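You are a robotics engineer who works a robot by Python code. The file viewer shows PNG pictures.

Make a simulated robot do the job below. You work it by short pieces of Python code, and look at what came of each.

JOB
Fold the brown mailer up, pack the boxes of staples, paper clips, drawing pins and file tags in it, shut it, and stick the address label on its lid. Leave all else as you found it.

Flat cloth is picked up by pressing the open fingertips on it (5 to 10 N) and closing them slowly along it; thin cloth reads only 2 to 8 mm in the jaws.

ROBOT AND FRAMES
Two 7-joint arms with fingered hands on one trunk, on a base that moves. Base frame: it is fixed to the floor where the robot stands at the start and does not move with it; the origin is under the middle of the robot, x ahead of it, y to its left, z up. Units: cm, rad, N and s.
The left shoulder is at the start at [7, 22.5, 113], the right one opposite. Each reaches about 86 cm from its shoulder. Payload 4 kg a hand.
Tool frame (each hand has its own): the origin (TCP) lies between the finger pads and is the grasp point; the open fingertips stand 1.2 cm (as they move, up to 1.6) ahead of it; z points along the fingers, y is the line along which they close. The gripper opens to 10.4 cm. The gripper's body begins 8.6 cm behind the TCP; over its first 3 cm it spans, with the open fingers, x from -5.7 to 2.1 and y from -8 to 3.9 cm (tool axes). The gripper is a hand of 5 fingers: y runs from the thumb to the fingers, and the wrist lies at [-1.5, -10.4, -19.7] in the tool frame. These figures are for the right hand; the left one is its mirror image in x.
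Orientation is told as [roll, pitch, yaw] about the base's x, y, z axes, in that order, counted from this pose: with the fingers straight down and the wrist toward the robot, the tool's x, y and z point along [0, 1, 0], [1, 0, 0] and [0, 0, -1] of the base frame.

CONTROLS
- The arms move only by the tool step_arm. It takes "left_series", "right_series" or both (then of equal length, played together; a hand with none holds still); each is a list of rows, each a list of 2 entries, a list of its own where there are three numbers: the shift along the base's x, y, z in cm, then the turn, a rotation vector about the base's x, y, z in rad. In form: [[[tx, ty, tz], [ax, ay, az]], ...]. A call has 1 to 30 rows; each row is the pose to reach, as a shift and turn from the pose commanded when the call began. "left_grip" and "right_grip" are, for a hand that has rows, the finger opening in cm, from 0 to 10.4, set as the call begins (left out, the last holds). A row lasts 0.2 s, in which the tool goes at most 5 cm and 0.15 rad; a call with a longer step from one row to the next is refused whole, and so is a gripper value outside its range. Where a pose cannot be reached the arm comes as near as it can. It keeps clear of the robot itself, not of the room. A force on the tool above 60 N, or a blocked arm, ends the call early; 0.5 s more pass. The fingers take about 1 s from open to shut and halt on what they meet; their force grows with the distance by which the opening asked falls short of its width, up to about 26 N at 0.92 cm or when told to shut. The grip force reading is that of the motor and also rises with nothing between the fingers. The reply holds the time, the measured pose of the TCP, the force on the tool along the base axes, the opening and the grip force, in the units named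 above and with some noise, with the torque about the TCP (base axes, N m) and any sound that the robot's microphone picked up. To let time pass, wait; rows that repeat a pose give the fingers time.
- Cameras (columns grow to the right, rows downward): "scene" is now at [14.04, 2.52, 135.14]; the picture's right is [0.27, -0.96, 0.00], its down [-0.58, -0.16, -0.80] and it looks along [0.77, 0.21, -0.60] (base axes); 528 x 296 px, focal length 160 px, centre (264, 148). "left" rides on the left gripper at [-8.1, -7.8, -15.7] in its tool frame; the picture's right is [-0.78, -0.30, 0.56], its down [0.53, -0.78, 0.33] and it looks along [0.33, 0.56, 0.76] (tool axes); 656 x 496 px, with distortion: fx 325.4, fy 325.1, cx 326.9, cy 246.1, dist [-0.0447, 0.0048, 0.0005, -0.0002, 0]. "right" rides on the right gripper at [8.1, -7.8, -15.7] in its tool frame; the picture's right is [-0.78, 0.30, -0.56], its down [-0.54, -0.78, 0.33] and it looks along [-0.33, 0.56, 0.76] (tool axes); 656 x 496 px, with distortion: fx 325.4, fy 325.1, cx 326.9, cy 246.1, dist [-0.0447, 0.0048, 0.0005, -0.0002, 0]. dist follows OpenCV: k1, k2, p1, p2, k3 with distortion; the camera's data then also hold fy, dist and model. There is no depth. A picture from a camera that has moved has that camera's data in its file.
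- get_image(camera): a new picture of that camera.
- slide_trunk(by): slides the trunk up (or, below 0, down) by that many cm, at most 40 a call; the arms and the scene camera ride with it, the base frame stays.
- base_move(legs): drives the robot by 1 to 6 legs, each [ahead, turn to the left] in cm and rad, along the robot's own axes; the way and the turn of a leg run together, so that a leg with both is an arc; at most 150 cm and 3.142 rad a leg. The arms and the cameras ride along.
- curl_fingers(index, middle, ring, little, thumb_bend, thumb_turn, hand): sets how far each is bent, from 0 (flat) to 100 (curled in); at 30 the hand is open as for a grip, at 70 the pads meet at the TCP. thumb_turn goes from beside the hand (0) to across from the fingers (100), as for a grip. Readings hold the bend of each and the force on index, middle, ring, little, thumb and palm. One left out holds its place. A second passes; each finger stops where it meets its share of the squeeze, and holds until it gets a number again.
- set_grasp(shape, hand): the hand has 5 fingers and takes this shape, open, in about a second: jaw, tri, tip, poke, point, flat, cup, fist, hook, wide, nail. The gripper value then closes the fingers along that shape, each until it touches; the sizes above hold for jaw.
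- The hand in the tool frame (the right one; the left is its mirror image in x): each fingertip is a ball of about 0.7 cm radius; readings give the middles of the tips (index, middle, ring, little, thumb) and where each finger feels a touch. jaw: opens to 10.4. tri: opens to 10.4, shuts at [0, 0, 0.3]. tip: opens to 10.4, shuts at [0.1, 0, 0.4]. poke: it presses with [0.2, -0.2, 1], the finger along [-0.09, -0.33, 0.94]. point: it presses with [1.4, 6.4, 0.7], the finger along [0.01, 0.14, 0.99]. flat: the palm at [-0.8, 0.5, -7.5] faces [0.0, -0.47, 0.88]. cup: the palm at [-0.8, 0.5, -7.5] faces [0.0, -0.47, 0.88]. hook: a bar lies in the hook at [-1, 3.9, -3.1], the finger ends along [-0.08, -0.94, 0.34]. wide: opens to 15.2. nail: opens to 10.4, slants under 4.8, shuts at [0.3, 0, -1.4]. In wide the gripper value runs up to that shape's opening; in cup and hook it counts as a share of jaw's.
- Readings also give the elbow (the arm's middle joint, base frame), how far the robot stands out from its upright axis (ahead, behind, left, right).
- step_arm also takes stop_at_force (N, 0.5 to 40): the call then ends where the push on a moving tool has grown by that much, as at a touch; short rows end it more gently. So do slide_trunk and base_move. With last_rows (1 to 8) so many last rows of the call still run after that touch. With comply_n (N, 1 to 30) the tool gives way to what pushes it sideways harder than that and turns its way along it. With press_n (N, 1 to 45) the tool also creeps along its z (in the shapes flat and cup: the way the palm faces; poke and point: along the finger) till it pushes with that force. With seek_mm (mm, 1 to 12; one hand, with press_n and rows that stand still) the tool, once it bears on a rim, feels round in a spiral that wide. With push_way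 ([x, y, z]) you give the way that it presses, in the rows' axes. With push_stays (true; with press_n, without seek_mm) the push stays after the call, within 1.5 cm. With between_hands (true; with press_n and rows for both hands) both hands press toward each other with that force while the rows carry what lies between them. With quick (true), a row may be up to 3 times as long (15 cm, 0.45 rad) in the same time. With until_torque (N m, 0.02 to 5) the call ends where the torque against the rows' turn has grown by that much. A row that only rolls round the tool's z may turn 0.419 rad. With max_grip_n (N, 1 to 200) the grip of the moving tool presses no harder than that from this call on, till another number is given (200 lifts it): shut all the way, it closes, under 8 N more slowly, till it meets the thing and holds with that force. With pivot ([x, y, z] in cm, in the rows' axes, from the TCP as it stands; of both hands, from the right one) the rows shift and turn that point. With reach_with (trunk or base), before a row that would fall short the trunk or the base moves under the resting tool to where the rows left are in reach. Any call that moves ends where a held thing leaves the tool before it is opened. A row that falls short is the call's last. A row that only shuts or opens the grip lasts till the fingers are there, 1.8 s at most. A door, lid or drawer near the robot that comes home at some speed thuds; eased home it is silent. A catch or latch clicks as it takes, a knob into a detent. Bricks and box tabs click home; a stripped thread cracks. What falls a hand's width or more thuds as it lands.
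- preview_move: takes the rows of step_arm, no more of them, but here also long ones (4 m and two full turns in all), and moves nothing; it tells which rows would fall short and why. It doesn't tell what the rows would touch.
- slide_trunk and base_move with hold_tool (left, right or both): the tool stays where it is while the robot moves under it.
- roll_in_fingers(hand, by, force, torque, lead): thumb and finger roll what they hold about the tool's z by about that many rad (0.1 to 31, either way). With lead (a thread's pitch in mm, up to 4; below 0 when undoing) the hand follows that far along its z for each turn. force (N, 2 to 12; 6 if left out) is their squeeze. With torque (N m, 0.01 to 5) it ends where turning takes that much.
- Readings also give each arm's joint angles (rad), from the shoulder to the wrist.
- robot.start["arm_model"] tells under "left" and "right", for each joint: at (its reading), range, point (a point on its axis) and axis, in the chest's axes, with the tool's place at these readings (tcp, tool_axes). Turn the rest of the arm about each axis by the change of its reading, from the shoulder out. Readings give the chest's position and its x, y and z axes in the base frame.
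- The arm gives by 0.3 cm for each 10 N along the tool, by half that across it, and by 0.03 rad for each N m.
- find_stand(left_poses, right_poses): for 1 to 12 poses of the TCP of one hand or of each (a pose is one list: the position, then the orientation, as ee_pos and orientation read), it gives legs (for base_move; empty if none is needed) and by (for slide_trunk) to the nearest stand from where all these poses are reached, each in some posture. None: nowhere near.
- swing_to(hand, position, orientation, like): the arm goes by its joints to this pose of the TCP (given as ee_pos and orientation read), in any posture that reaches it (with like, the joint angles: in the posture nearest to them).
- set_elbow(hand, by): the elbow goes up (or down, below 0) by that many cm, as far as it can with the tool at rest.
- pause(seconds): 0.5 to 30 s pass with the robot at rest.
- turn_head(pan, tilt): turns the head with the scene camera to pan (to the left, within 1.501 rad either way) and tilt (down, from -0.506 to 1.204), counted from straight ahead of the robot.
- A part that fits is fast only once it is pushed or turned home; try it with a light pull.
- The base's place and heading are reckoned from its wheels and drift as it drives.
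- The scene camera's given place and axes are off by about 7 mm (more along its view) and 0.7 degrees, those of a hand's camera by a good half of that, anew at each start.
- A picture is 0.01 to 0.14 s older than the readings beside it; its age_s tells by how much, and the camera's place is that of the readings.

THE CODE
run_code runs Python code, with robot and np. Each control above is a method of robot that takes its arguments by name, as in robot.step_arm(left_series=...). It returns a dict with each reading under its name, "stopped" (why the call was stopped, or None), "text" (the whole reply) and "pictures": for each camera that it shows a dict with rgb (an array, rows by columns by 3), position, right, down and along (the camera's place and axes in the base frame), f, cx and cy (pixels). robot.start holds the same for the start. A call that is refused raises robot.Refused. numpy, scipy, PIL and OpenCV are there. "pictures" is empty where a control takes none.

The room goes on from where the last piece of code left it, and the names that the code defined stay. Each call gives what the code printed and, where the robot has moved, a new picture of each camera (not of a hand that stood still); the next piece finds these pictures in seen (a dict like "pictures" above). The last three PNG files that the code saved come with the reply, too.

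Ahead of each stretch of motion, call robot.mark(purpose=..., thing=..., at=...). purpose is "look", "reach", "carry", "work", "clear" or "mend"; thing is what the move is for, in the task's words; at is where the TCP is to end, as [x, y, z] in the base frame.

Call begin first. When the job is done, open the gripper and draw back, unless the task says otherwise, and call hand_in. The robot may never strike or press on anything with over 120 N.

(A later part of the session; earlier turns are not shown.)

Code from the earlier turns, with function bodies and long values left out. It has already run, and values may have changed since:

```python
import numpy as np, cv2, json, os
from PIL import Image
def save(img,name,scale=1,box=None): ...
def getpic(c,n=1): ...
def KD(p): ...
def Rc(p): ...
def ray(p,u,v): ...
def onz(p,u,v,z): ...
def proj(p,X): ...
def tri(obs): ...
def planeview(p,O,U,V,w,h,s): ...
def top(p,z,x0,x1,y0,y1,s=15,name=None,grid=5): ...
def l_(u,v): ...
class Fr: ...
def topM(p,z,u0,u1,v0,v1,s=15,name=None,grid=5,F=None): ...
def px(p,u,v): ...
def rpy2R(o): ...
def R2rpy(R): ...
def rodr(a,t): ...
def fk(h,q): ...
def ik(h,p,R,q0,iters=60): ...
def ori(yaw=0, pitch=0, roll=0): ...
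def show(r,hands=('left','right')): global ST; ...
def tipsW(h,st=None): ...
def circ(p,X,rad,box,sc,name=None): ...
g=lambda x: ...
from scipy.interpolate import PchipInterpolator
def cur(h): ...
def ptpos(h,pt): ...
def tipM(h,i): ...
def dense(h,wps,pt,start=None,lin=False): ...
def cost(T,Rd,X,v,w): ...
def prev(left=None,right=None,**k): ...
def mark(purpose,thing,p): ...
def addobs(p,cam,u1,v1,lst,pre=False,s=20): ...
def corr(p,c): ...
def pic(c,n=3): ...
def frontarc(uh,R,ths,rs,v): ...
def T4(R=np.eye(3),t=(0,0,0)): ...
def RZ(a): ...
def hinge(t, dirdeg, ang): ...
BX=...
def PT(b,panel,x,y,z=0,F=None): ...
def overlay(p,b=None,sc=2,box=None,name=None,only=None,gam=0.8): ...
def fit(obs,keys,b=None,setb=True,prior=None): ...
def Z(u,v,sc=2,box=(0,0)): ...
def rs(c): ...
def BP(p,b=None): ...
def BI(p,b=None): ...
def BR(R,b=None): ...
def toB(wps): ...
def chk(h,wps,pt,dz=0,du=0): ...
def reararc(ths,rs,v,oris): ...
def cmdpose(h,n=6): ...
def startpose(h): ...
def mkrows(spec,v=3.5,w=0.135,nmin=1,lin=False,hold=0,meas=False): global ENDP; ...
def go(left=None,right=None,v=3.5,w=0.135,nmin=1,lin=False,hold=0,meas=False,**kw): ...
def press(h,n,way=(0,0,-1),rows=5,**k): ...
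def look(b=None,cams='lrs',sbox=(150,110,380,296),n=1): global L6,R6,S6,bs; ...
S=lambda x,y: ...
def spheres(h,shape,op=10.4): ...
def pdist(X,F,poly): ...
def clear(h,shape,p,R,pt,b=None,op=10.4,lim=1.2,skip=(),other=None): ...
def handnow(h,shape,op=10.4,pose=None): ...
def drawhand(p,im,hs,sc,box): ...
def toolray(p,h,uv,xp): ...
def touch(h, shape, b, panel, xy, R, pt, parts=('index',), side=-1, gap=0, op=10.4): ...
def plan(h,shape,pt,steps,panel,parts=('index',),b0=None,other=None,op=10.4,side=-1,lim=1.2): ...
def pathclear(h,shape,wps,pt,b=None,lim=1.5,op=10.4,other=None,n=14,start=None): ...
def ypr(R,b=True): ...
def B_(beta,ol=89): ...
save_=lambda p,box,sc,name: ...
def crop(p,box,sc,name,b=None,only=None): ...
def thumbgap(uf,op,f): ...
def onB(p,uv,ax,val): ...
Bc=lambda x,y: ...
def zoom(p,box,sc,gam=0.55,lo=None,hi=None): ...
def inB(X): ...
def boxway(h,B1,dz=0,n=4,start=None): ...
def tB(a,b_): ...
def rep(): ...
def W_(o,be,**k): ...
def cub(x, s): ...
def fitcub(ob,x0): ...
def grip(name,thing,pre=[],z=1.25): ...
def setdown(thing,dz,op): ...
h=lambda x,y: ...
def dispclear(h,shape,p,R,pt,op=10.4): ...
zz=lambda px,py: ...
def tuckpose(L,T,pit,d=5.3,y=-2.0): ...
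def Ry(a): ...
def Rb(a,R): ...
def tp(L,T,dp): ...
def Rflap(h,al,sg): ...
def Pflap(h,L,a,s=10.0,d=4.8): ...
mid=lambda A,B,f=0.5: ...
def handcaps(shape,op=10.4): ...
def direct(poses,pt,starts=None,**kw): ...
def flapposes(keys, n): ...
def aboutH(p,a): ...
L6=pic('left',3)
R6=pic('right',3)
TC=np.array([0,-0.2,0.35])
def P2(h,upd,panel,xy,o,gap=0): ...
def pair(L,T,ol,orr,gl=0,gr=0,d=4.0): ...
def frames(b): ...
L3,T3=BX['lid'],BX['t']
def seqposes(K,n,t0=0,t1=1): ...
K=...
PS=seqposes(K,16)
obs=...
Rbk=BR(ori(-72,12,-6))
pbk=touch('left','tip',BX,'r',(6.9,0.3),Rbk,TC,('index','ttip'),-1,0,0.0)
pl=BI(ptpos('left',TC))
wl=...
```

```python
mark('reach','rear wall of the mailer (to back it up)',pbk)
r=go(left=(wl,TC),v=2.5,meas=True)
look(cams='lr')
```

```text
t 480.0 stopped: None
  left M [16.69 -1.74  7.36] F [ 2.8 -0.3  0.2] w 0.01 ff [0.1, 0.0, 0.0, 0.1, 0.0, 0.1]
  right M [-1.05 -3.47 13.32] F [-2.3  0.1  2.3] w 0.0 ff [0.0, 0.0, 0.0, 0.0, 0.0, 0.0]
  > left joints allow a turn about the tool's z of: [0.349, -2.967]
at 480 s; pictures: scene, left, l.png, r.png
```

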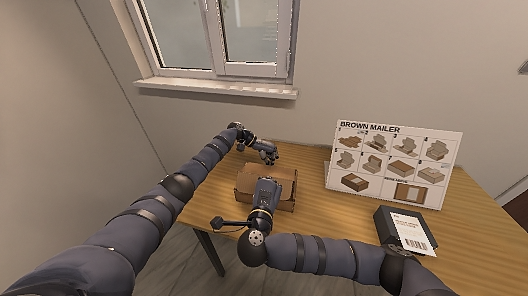

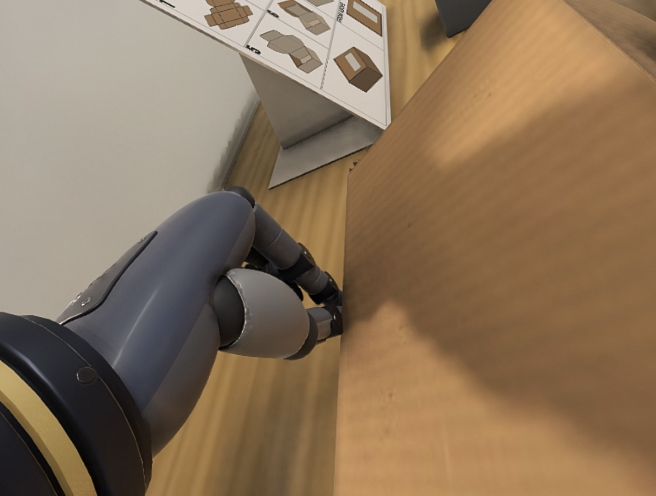

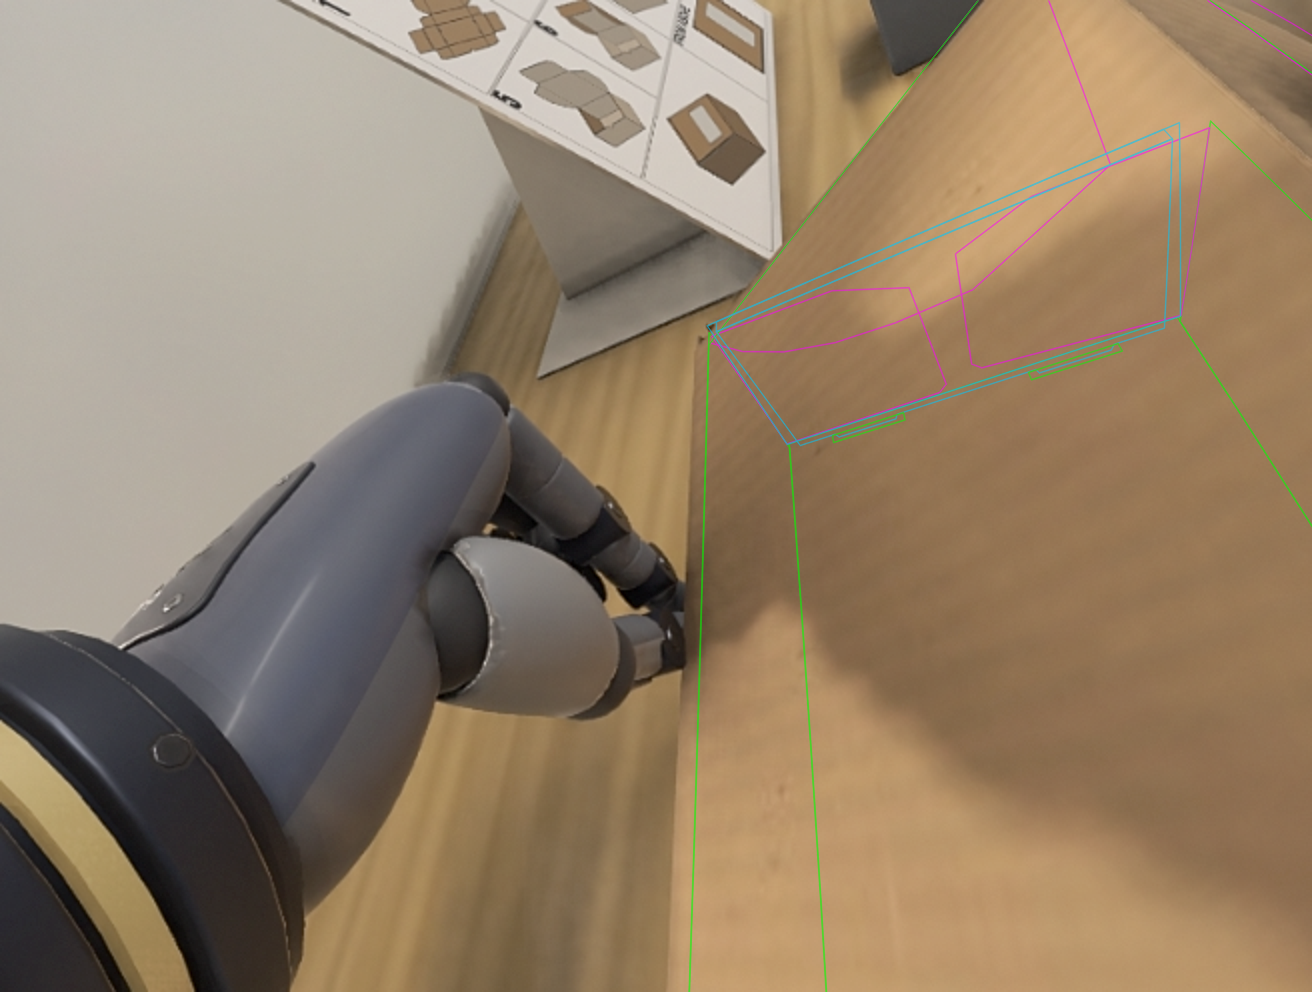

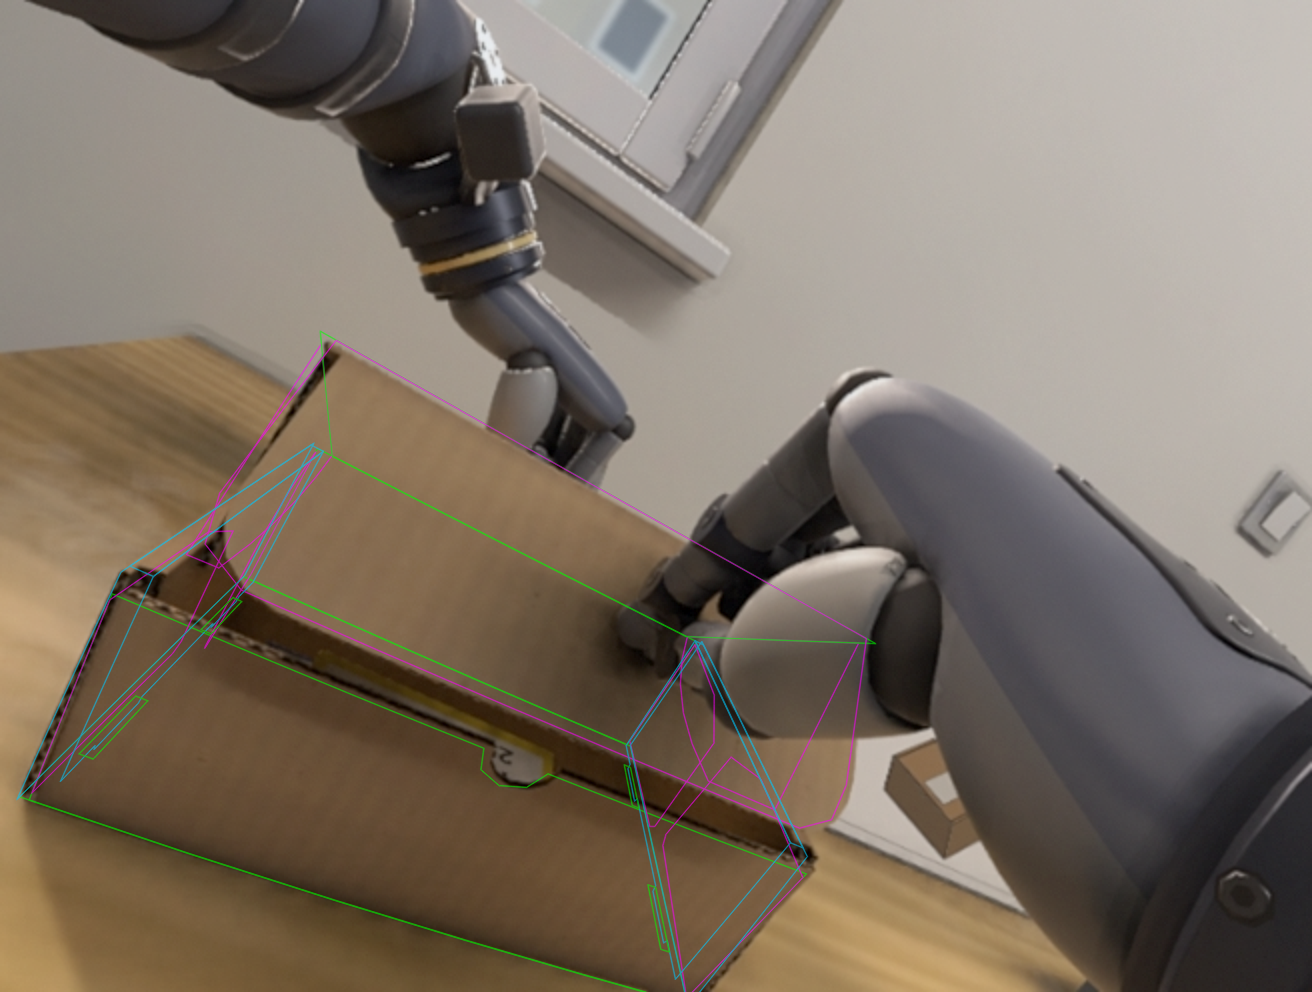

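```python
print(ST['right_fingertips'],ST['right_bend'],ST['left_fingertips'])
obs=[(R6,'le',(0,10.46),Z(328,344)),(R6,'tt',((0,-8.4),(0,8.4)),Z(400,656)),(R6,'tt',((0,-8.4),(0,8.4)),Z(700,787)),(R6,'f',((7.65,-11),(7.65,-2)),Z(300,668)),(R6,'f',(7.65,-11.2),Z(117,591)),(R6,'f',(7.65,11.2),Z(808,865)),(R6,'base',(-7.65,11.45),Z(23,800)),(R6,'base',((-7.65,-11),(-7.65,11)),Z(500,948)),
 (R6,'t',((0,10),(5.2,10)),Z(275,440)),(R6,'t',((0,-10),(5.2,-10)),Z(853,770))]
b=fit(obs,['lid','t'],setb=False)
for hh,k in(('right','t'),('left','r')):
    for i in (0,4): print(hh,(np.linalg.inv(frames(b)[k])@np.r_[ptpos(hh,ST[hh+'_fingertips'][i]),1]).round(2))
```

```text
[[0.23, -0.09, 0.33], [-0.8, -0.39, -4.67], [-2.45, -0.68, -5.54], [-3.64, -0.78, -6.27], [-0.71, -0.17, 0.08]] [71.0, 93.0, 95.0, 96.0, 70.0, 100.0] [[-0.15, 0.36, 0.43], [0.87, -0.4, -4.61], [2.5, -0.64, -5.58], [3.74, -0.83, -6.2], [0.13, -0.82, 0.45]]
{'lid': 60.69, 't': 77.32} res [7.2 1.4 0.2 2.2 2.9 4.4 2.7 1.  6.7 1.5]
right [ 3.69 -0.73 -0.75  1.  ]
right [ 3.79 -1.68 -0.93  1.  ]
left [ 6.97 -0.32 -1.56  1.  ]
left [ 6.66  0.85 -1.47  1.  ]
at 480 s; pictures: none, as the robot has not moved
```

```python
BX.update(lid=b['lid'],t=b['t'])
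PIr=np.array([0.23,-0.09,0.33]);q=(np.linalg.inv(frames(BX)['t'])@np.r_[ptpos('right',PIr),1])[:3]
Rr=cur('right')[1]
def ip(L,T): return PT({**BX,'lid':L,'t':T},'t',*q)
wr=[(ip(59.5,92),Rr),(ip(59.5,106),Rb(3,Rr))]
print([BI(w[0]).round(1) for w in wr],BI(ptpos('right',PIr)).round(1))
mark('work','front flap of the mailer lid',wr[-1][0])
r=go(right=(wr,PIr),v=0.5,meas=True,hold=1)
print(ST['right_fingertips'])
look({**BX,'lid':59.5,'t':106},cams='rs')
```

```text
[array([-7.5, -0.7, 12.7]), array([-6.8, -0.7, 12.2])] [-8.3 -0.7 13. ]
t 481.5 stopped: None
  left M [16.7  -1.69  7.36] F [ 2.3  0.5 -0.1] w 0.01 ff [0.0, 0.0, 0.0, 0.0, 5.4, 0.0]
  right M [ 0.33 -3.37 12.45] F [-4.3 -0.6  2.8] w 0.0 ff [0.0, 0.1, 0.0, 0.0, 0.0, 0.1]
  > right joints allow a turn about the tool's z of: [0.698, -2.269]
[[0.26, -0.19, 0.18], [-0.8, -0.39, -4.67], [-2.45, -0.68, -5.54], [-3.64, -0.78, -6.27], [-0.67, -0.33, 0.13]]
at 482 s; pictures: scene, right, r.png, s.png
```

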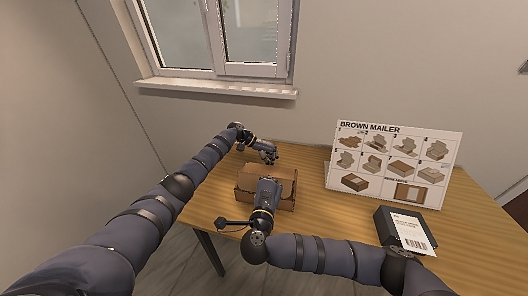

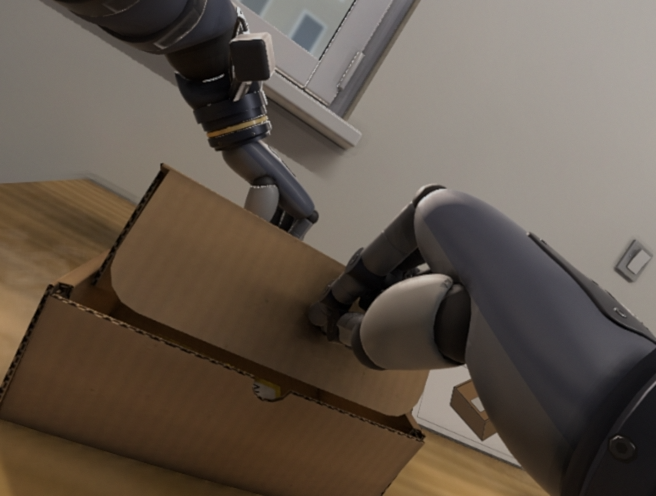

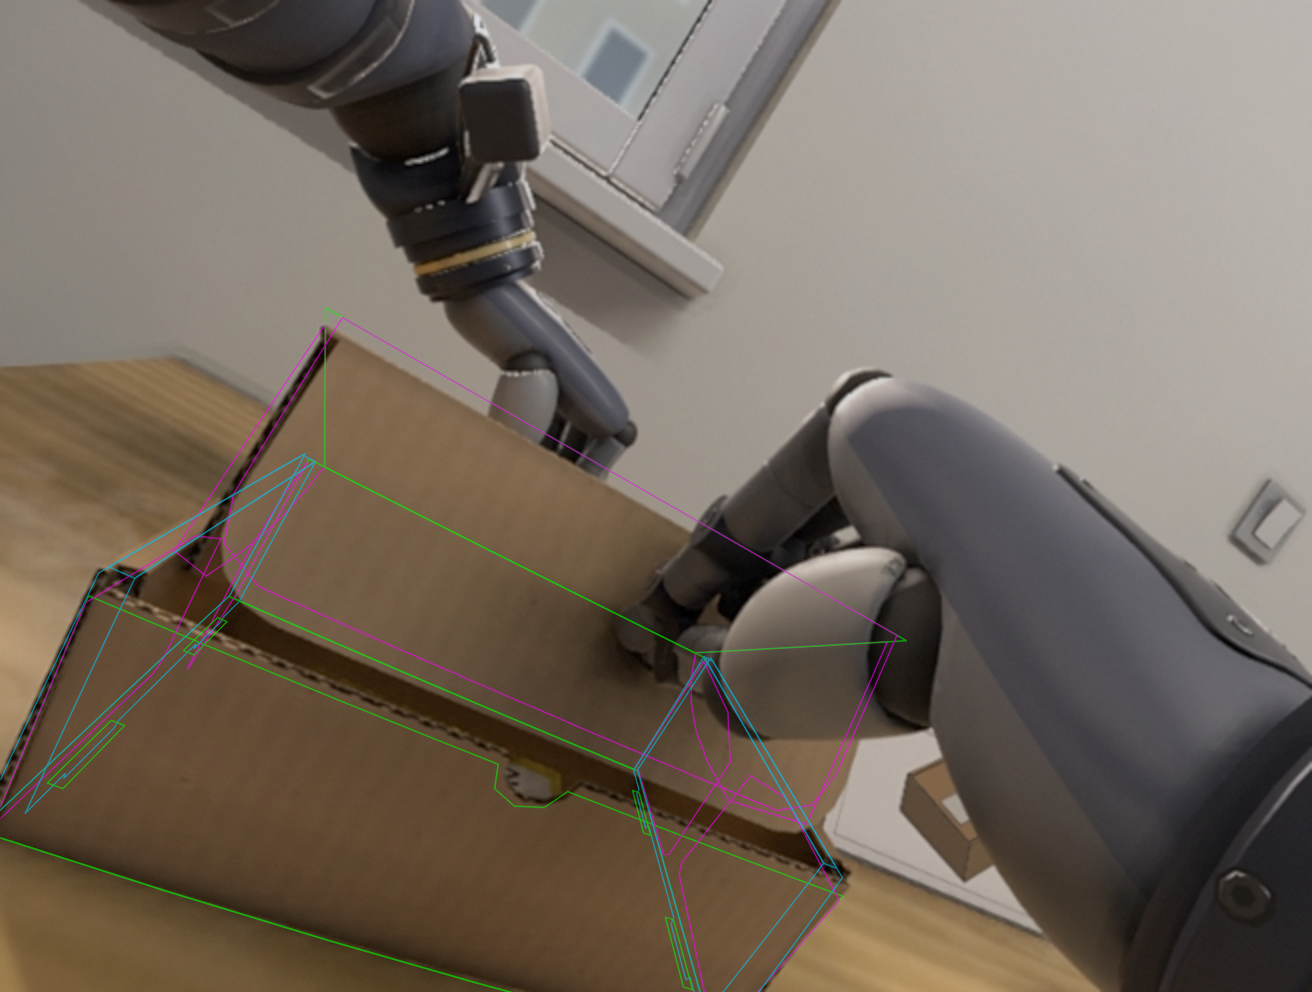

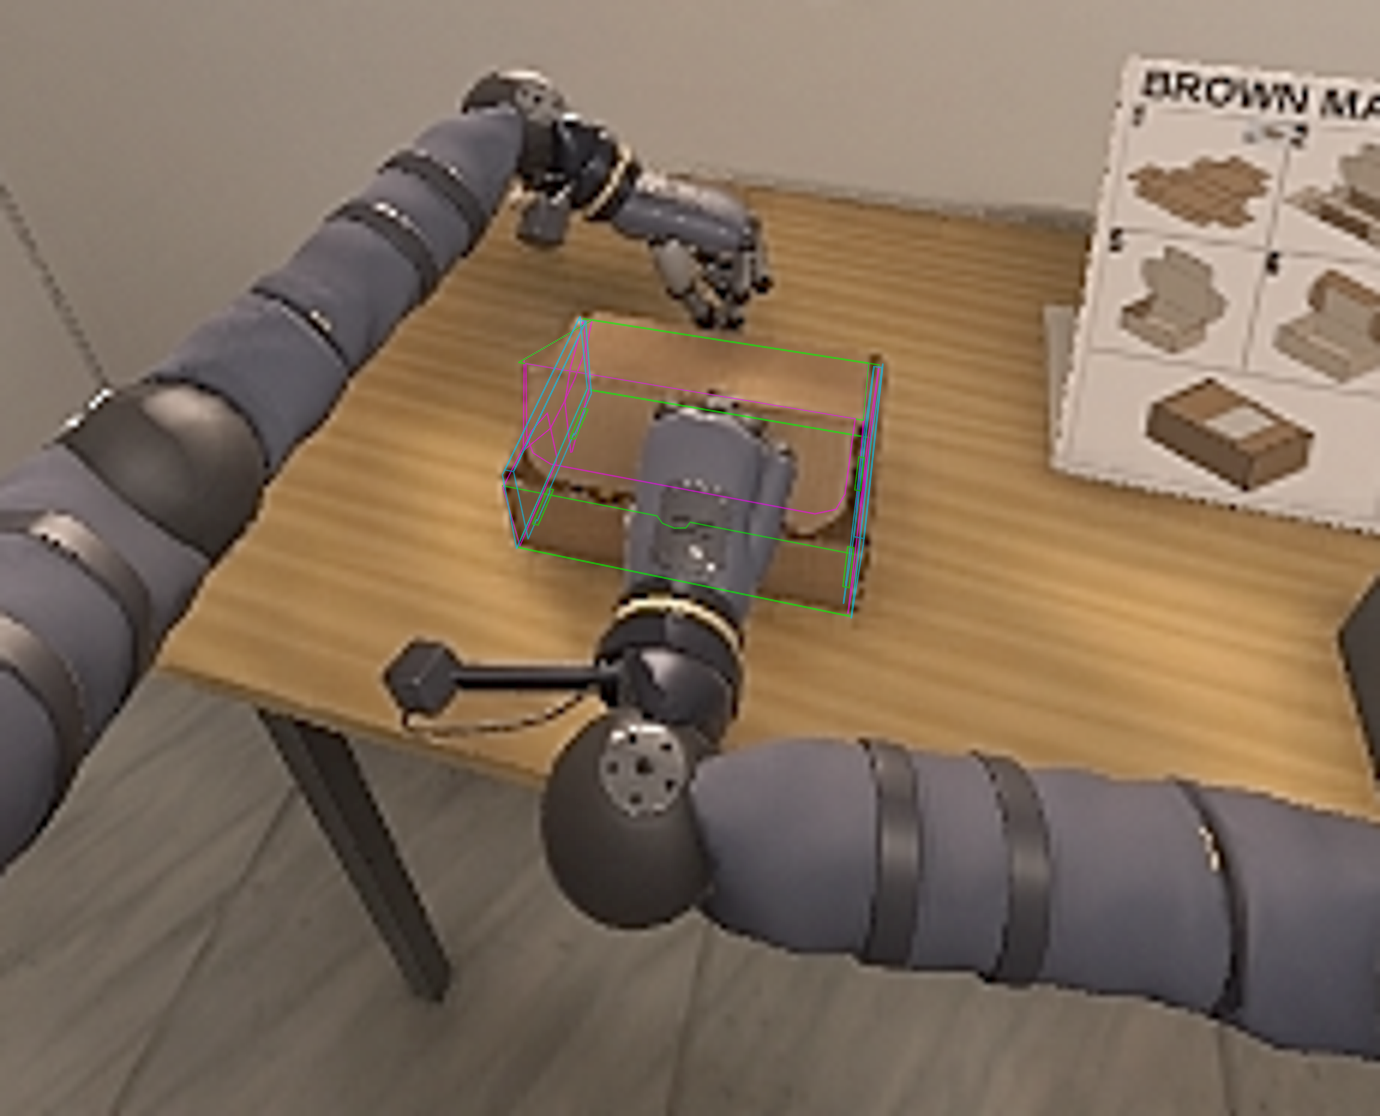

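```python
R6=pic('right',3)
obs=[(R6,'le',(0,10.46),Z(324,328)),(R6,'tt',((0,-8.4),(0,8.4)),Z(400,676)),(R6,'tt',((0,-8.4),(0,8.4)),Z(700,803)),(R6,'f',((7.65,-11),(7.65,-2)),Z(300,676)),(R6,'f',((7.65,11),(7.65,2)),Z(700,833)),(R6,'f',(7.65,-11.2),Z(101,590)),(R6,'f',(7.65,11.2),Z(840,881)),(R6,'base',((-7.65,-11),(-7.65,11)),Z(100,866)),(R6,'base',((-7.65,-11),(-7.65,11)),Z(450,975)),
 (R6,'t',((0,10),(5.2,10)),Z(268,450)),(R6,'t',((0,-10),(5.2,-10)),Z(845,770)),(R6,'t',((0,-10),(0,10)),Z(450,395)),(R6,'t',((0,-10),(0,10)),Z(660,511)),(R6,'sl',(0.6,7.35),Z(146,571))]
b=fit(obs,['u','v','yaw','lid','t'],{**BX,'lid':62,'t':98},setb=False)
print('tuck tip',BI(PT(b,'tt',0,0),b).round(2),'wall top',BI(PT(b,'f',7.65,0),b).round(2))
for i in (0,4): print((np.linalg.inv(frames(b)['t'])@np.r_[ptpos('right',ST['right_fingertips'][i]),1]).round(2))
Image.fromarray(np.hstack([zoom(R6,(30,220,200,370),5,0.7),overlay(R6,b,sc=5,box=(30,220,200,370),only=['t','f','sl','dl'])])).save('z.png')
```

```text
{'u': 7.66, 'v': -2.29, 'yaw': 2.32, 'lid': 61.78, 't': 97.85} res [2.  1.9 3.2 0.5 0.8 2.1 3.5 2.1 4.5 1.9 1.3 2.1 2.9 3. ]
tuck tip [-7.86  0.    8.53] wall top [-8.42 -0.    7.7 ]
[ 3.32 -0.51 -0.87  1.  ]
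[ 3.49 -1.44 -0.91  1.  ]
at 484 s; pictures: z.png
```

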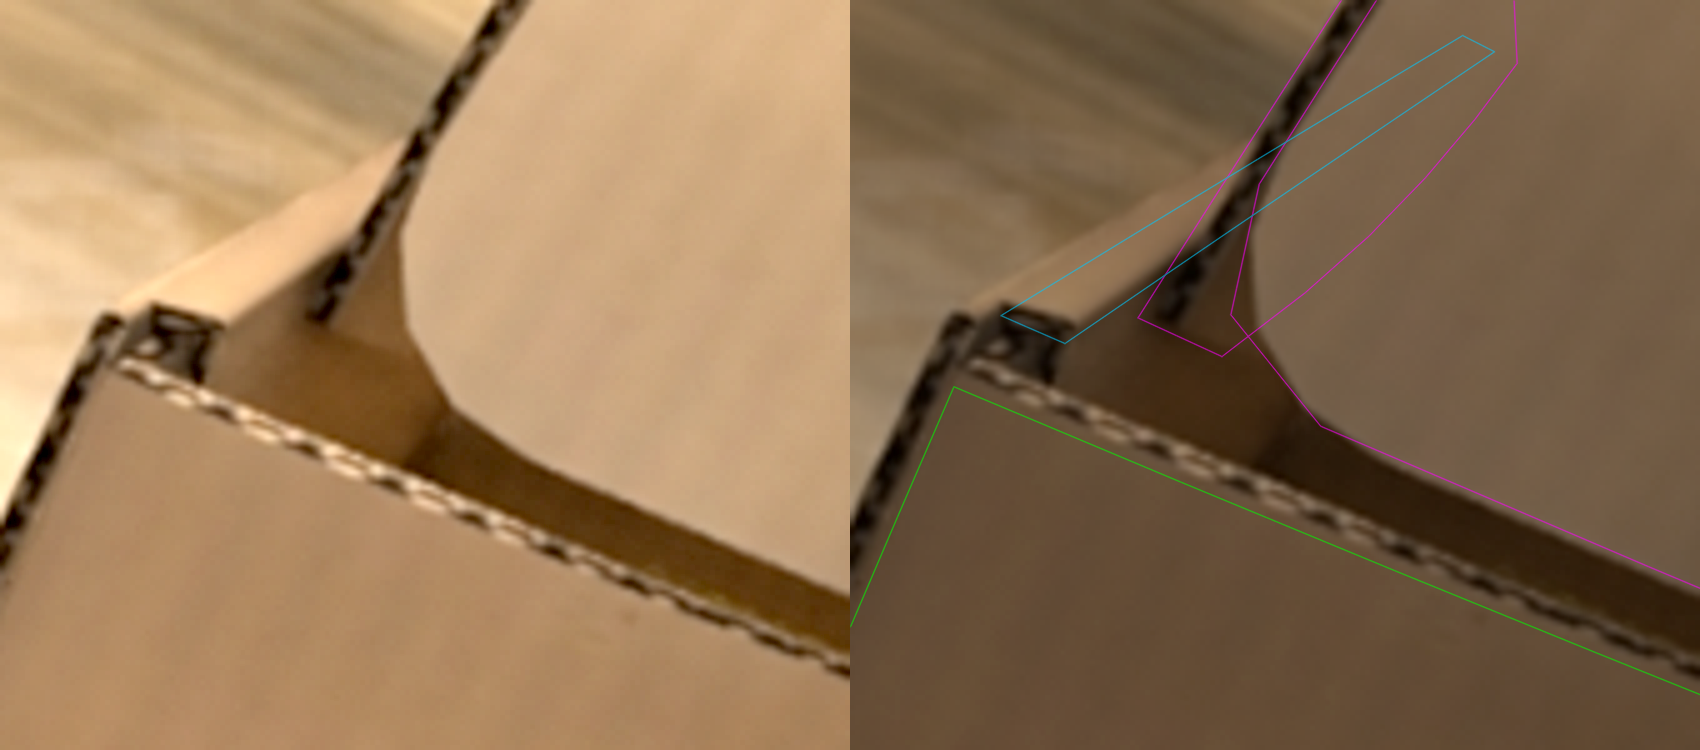

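```python
BX.update(b)
q=(np.linalg.inv(frames(BX)['t'])@np.r_[ptpos('right',PIr),1])[:3]
Rr=cur('right')[1]
wr=[(ip(62.3,104),Rr),(ip(66.5,105),Rb(2,Rr)),(ip(72,103),Rb(4,Rr))]
print([BI(w[0]).round(1) for w in wr],BI(ptpos('right',PIr)).round(1))
mark('work','front flap of the mailer lid',wr[-1][0])
r=go(right=(wr,PIr),v=0.55,meas=True,stop_at_force=7)
print(ST['right_fingertips'])
look({**BX,'lid':72,'t':103},cams='rs')
```

```text
[array([-6.9, -0.5, 11.9]), array([-7.1, -0.5, 10.8]), array([-7.5, -0.5,  9.4])] [-7.2 -0.5 12.2]
t 485.8 stopped: None
  left M [16.71 -1.72  7.37] F [ 3.9 -0.2  0.6] w 0.01 ff [0.1, 0.0, 0.1, 0.0, 0.0, 0.0]
  right M [ 0.19 -3.31  9.43] F [-2.1 -1.7  2.1] w 0.0 ff [0.0, 0.0, 0.0, 0.1, 0.1, 0.0]
  > right joints allow a turn about the tool's z of: [0.698, -2.269]
[[0.26, -0.19, 0.18], [-0.8, -0.39, -4.67], [-2.45, -0.68, -5.54], [-3.64, -0.78, -6.27], [-0.67, -0.33, 0.13]]
at 486 s; pictures: scene, right, r.png, s.png
```

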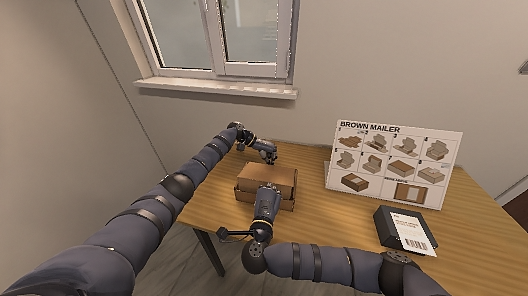

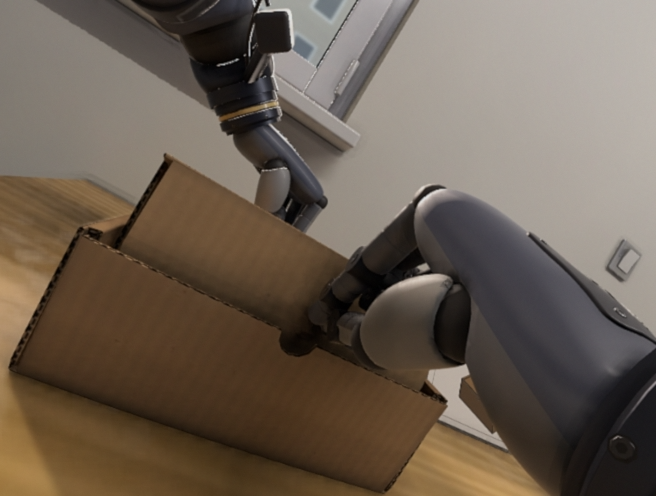

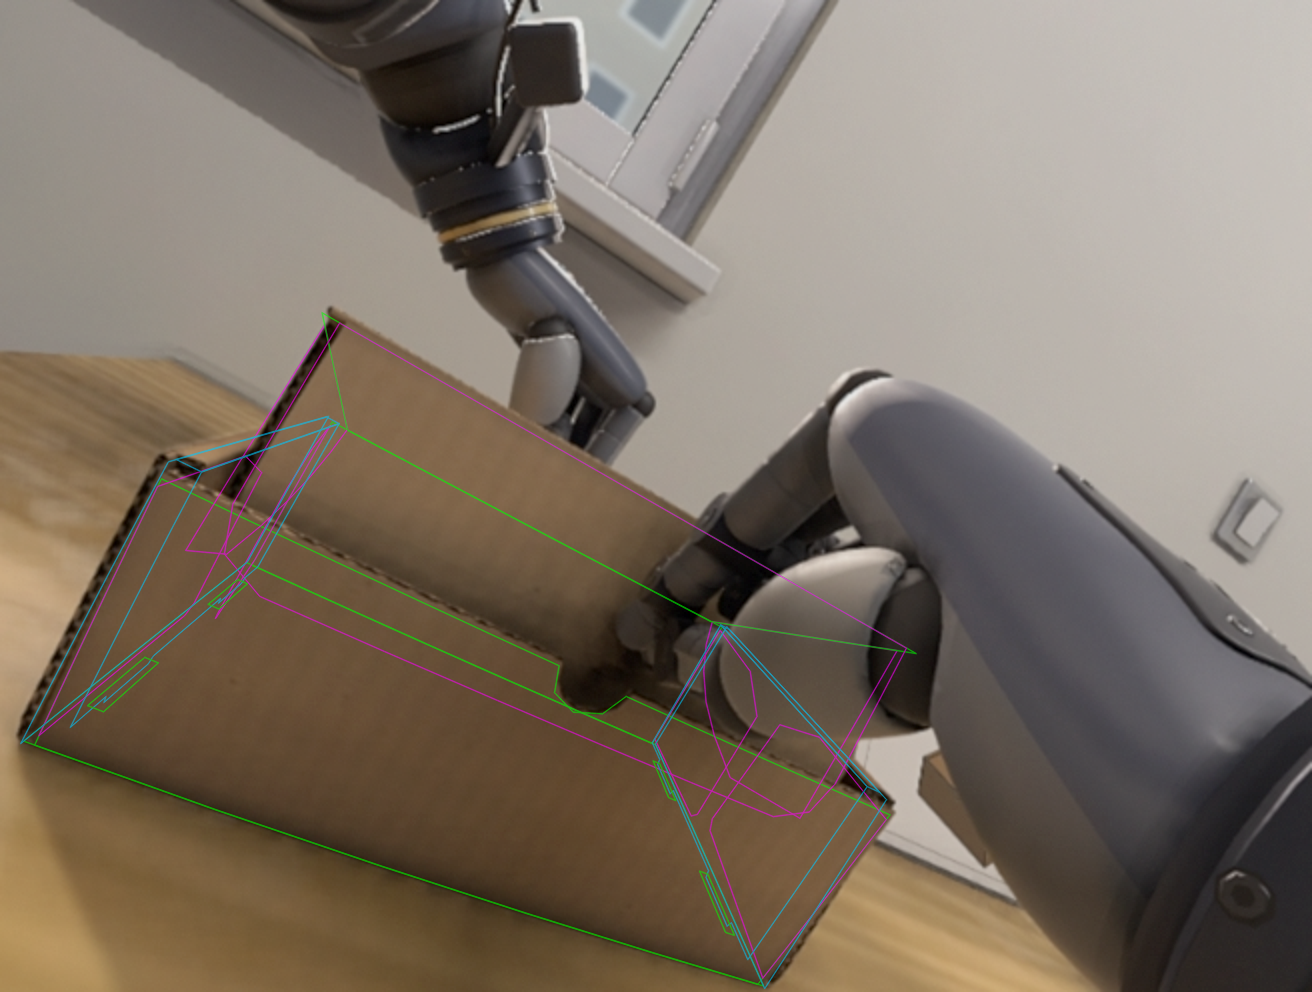

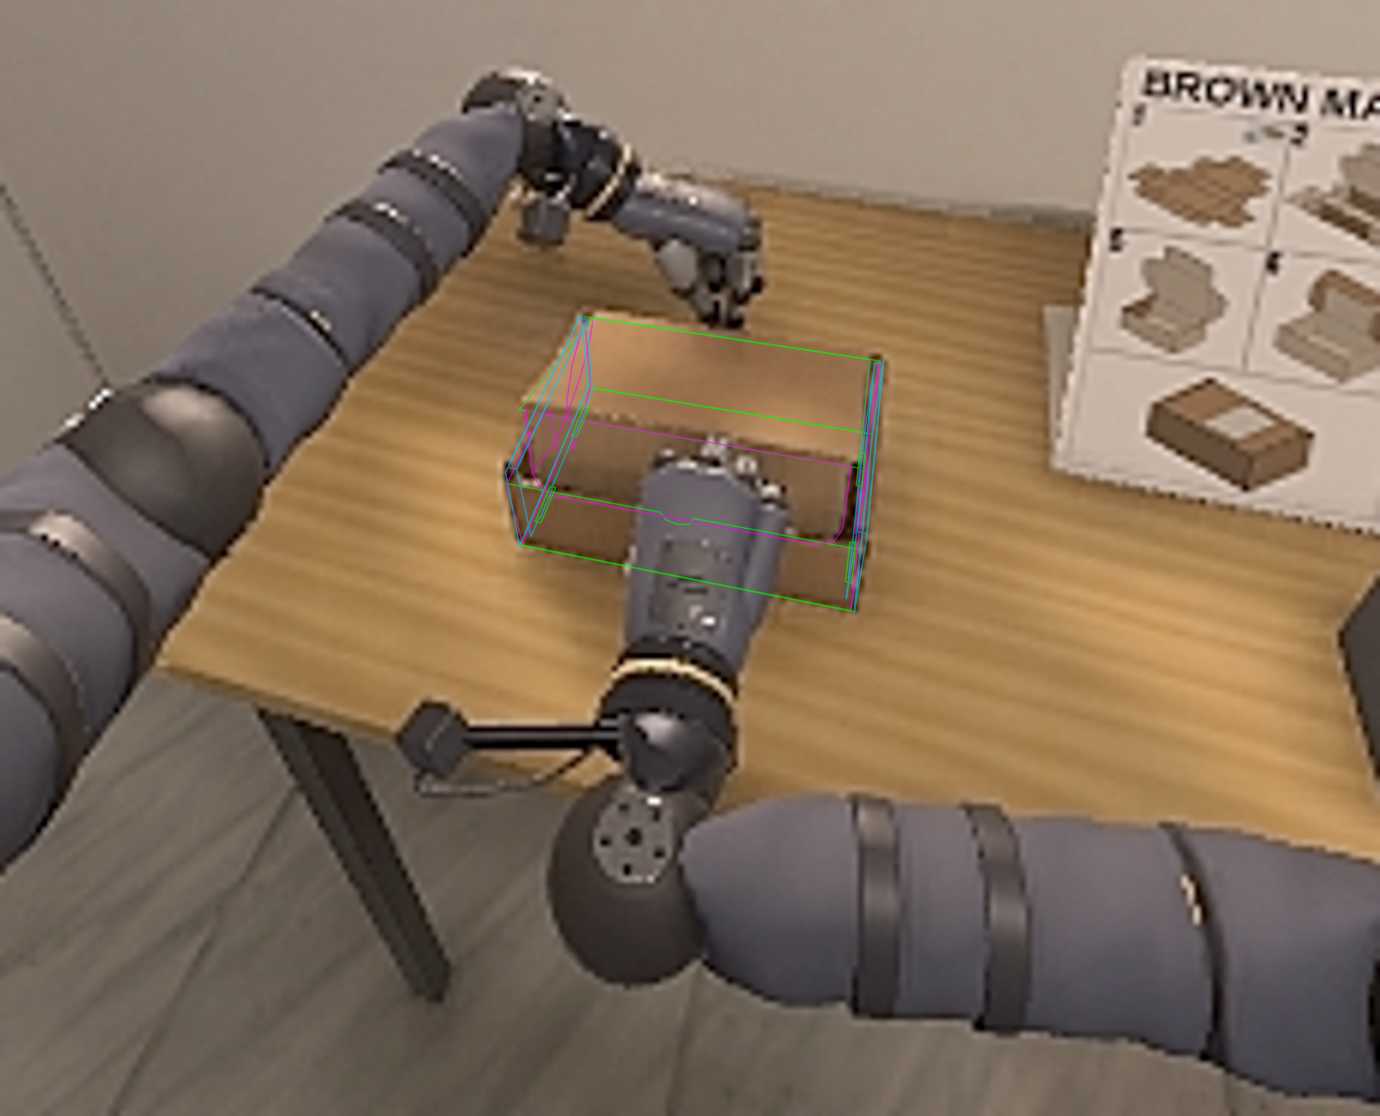

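```python
BX.update(lid=71.5,t=102)
Rtop=BR(ori(-72,8,0))
def lidpt(L,gap=0,s=12.3,y=3.0): return touch('left','tip',{**BX,'lid':L},'lid',(s,y),Rtop,TC,('index','ttip'),-1,gap,0.0)
pl=BI(ptpos('left',TC));print(pl,ST['left_fingertips'])
wl=[(BP(pl+[0.6,0,0.8]),Rbk),(BP([8.6,0.7,10.4]),Rbk),(BP([1.5,2.2,13.3]),Rtop),(lidpt(71.5,1.1),Rtop),(lidpt(71.5,0.1),Rtop)]
chk('left',wl,TC);pathclear('left','tip',wl,TC,op=0,lim=4,other=handnow('right','tip',0))
mark('reach','mailer lid',wl[-1][0])
r=go(left=(wl,TC),v=2.8,meas=True)
look(cams='lr')
```

```text
[8.991 0.309 6.988] [[-0.21, 0.38, 0.38], [0.86, -0.28, -5.44], [2.55, -0.57, -6.2], [3.62, -0.67, -6.76], [0.36, -0.41, 0.21]]
['d60 m0.68', 'd59 m0.67', 'd50 m0.76', 'd45 m0.80', 'd45 m0.80']
clearance {'ttip/r': (0.4, 0.04), 'ttip/lid': (0.1, 1.0), 'index/r': (1.0, 0.04), 'index/lid': (0.4, 1.0), 'thumb/r': (2.1, 0.04), 'thumb/lid': (2.1, 0.04), 'fist/r': (2.8, 0.04), 'fist/lid': (2.8, 0.04), 'ttip/t': (1.6, 1.0), 'index/t': (2.3, 1.0), 'thumb/t': (3.1, 1.0), 'fist/t': (3.8, 1.0), 'index/hand': (3.8, 1.0)}
t 490.2 stopped: None
  left M [ 4.08  0.48 13.38] F [1.4 1.1 2.9] w 0.01 ff [0.0, 0.0, 0.0, 0.0, 0.1, 0.1]
  right M [ 0.31 -3.36  9.39] F [ 0.2 -0.2 -0.1] w 0.0 ff [0.0, 0.0, 0.1, 0.1, 0.0, 0.1]
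  > left joints allow a turn about the tool's z of: [2.618, -3.142]
at 490 s; pictures: scene, left, l.png, r.png
```

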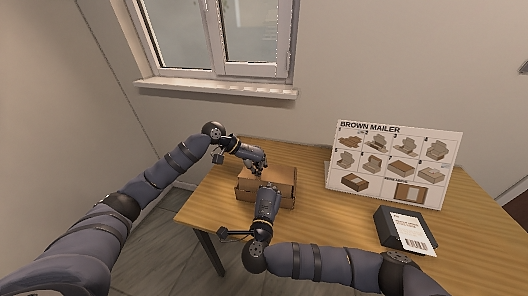

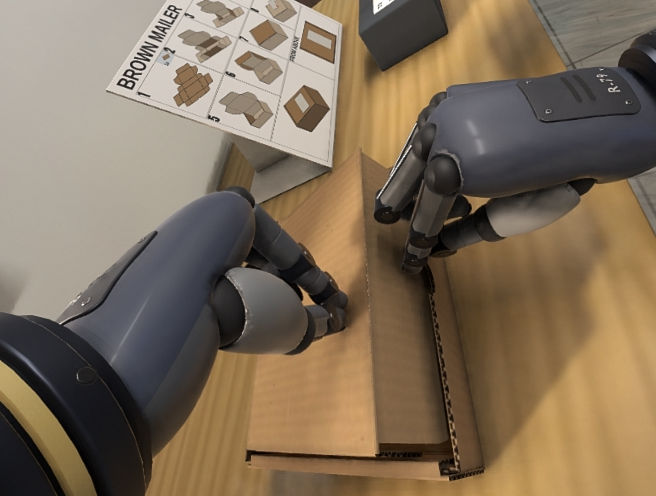

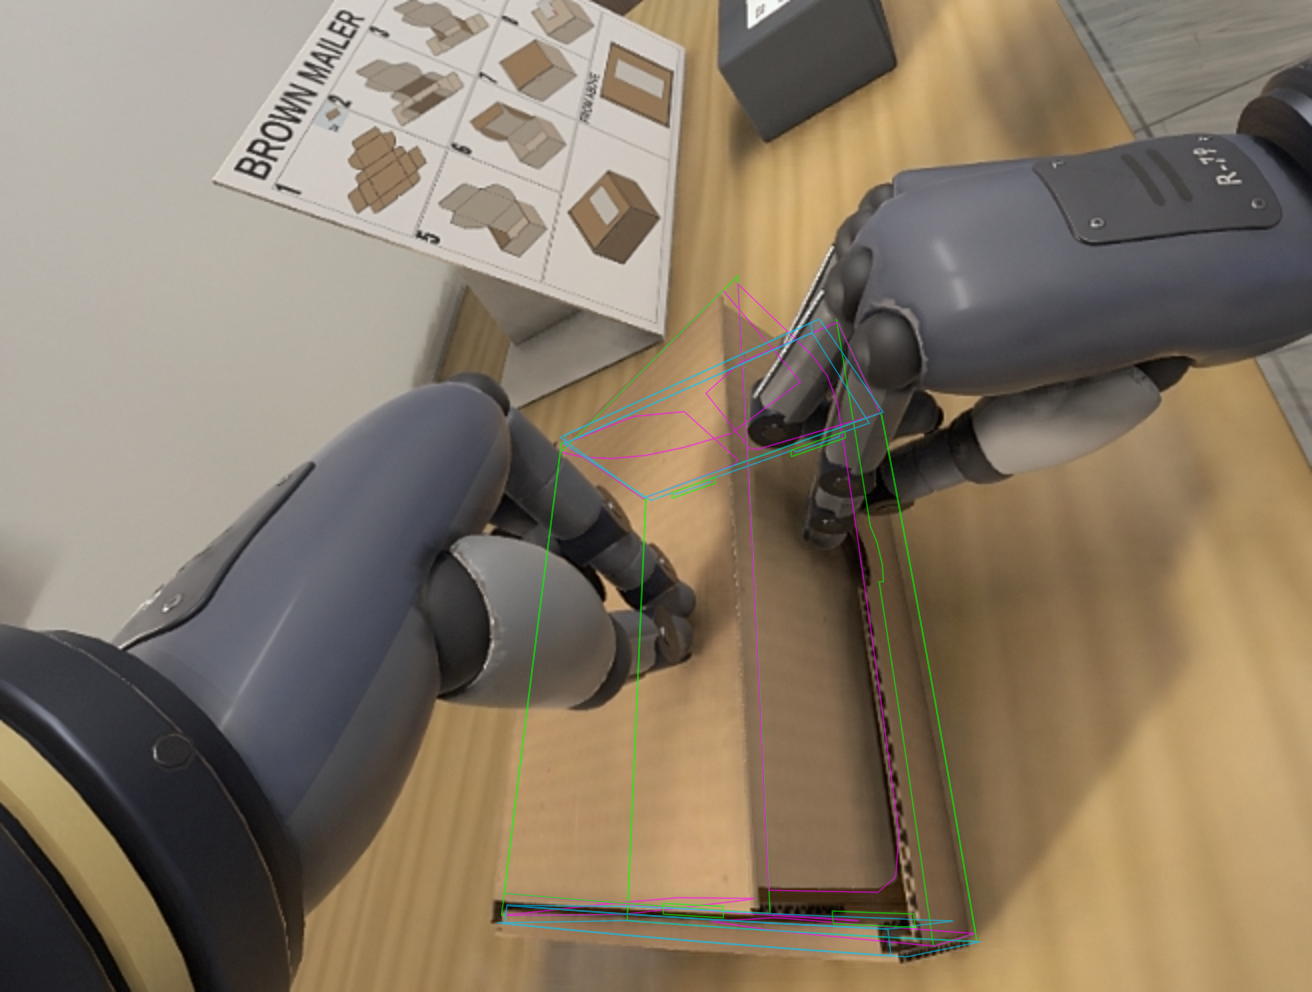

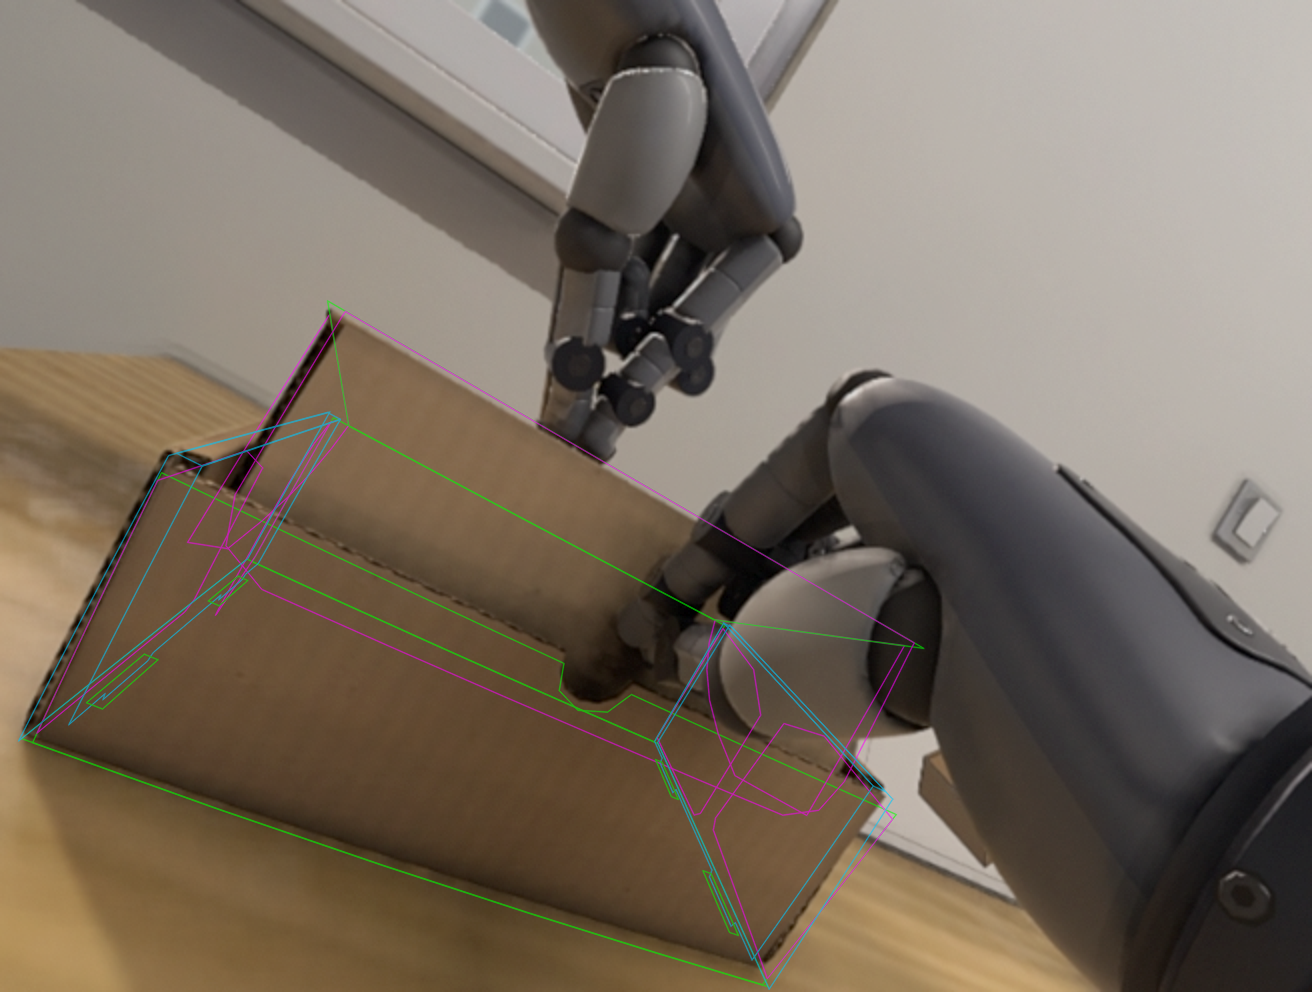

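```python
obs=[(L6,'le',(0,10.46),Z(757,908)),(L6,'le',(0,-10.46),Z(724,295)),(L6,'f',(7.65,-11.2),Z(916,937)),(L6,'r',(7.65,11.2),Z(496,921)),(L6,'base',(-7.65,11.45),Z(966,943)),(L6,'f',((7.65,-11),(7.65,-2)),Z(878,668)),
 (R6,'le',(0,10.46),Z(330,312)),(R6,'f',(7.65,-11.2),Z(172,468)),(R6,'f',(7.65,11.2),Z(882,793)),(R6,'base',(-7.65,11.45),Z(27,735)),(R6,'base',(-7.65,-11.45),Z(766,964))]
b=fit(obs,['u','v','yaw','lid','f'])
pr=BI(ptpos('right',PIr));Rr=cur('right')[1]
pl0=ptpos('left',TC);ql=(np.linalg.inv(frames(BX)['lid'])@np.r_[pl0,1])[:3];print(ql.round(2))
mark('clear','front flap of the mailer lid',BP(pr+[-6,-3,3]))
r=go(right=([(BP(pr+[-2.5,-0.3,0.6]),Rr),(BP(pr+[-6.5,-3,3]),Rr)],PIr),v=2.5,meas=True)
if not r['stopped']:
    wl=[(PT({**BX,'lid':L},'lid',*ql),Rtop) for L in (78,85,91,94)]
    print([BI(w[0]).round(1) for w in wl])
    mark('work','mailer lid',wl[2][0])
    r=go(left=(wl,TC),v=0.5,meas=True,stop_at_force=12)
look({**BX,'lid':91,'t':88},cams='lr')
```

```text
{'u': 8.24, 'v': -2.15, 'yaw': 3.67, 'lid': 72.26, 'f': 84.69} res [2.8 4.1 2.2 1.3 2.4 2.  1.8 1.8 2.1 3.3 3.4]
[12.84  3.04 -1.26]
t 491.9 stopped: None
  left M [ 4.07  0.37 13.18] F [0.6 1.1 3.8] w 0.01 ff [0.0, 0.0, 0.1, 0.0, 0.0, 0.1]
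  right M [-6.08 -6.88 12.55] F [0.2 0.5 0.7] w 0.0 ff [0.0, 0.0, 0.0, 0.1, 0.0, 0.1]
  > right joints allow a turn about the tool's z of: [0.698, -3.316]
[array([-4.5,  3. , 11.8]), array([-4.9,  3. , 10.3]), array([-5.1,  3. ,  8.9]), array([-5.1,  3. ,  8.3])]
t 494.6 stopped: None
  left M [2.92 0.53 8.92] F [0.  0.6 4.8] w 0.01 ff [0.0, 0.0, 0.1, 0.0, 10.2, 0.1]
  right M [-6.09 -6.86 12.47] F [0.1 0.5 0.8] w 0.0 ff [0.0, 0.0, 0.0, 0.0, 0.0, 0.0]
  > left joints allow a turn about the tool's z of: [2.618, -1.92]
at 495 s; pictures: scene, right, left, l.png, r.png
```

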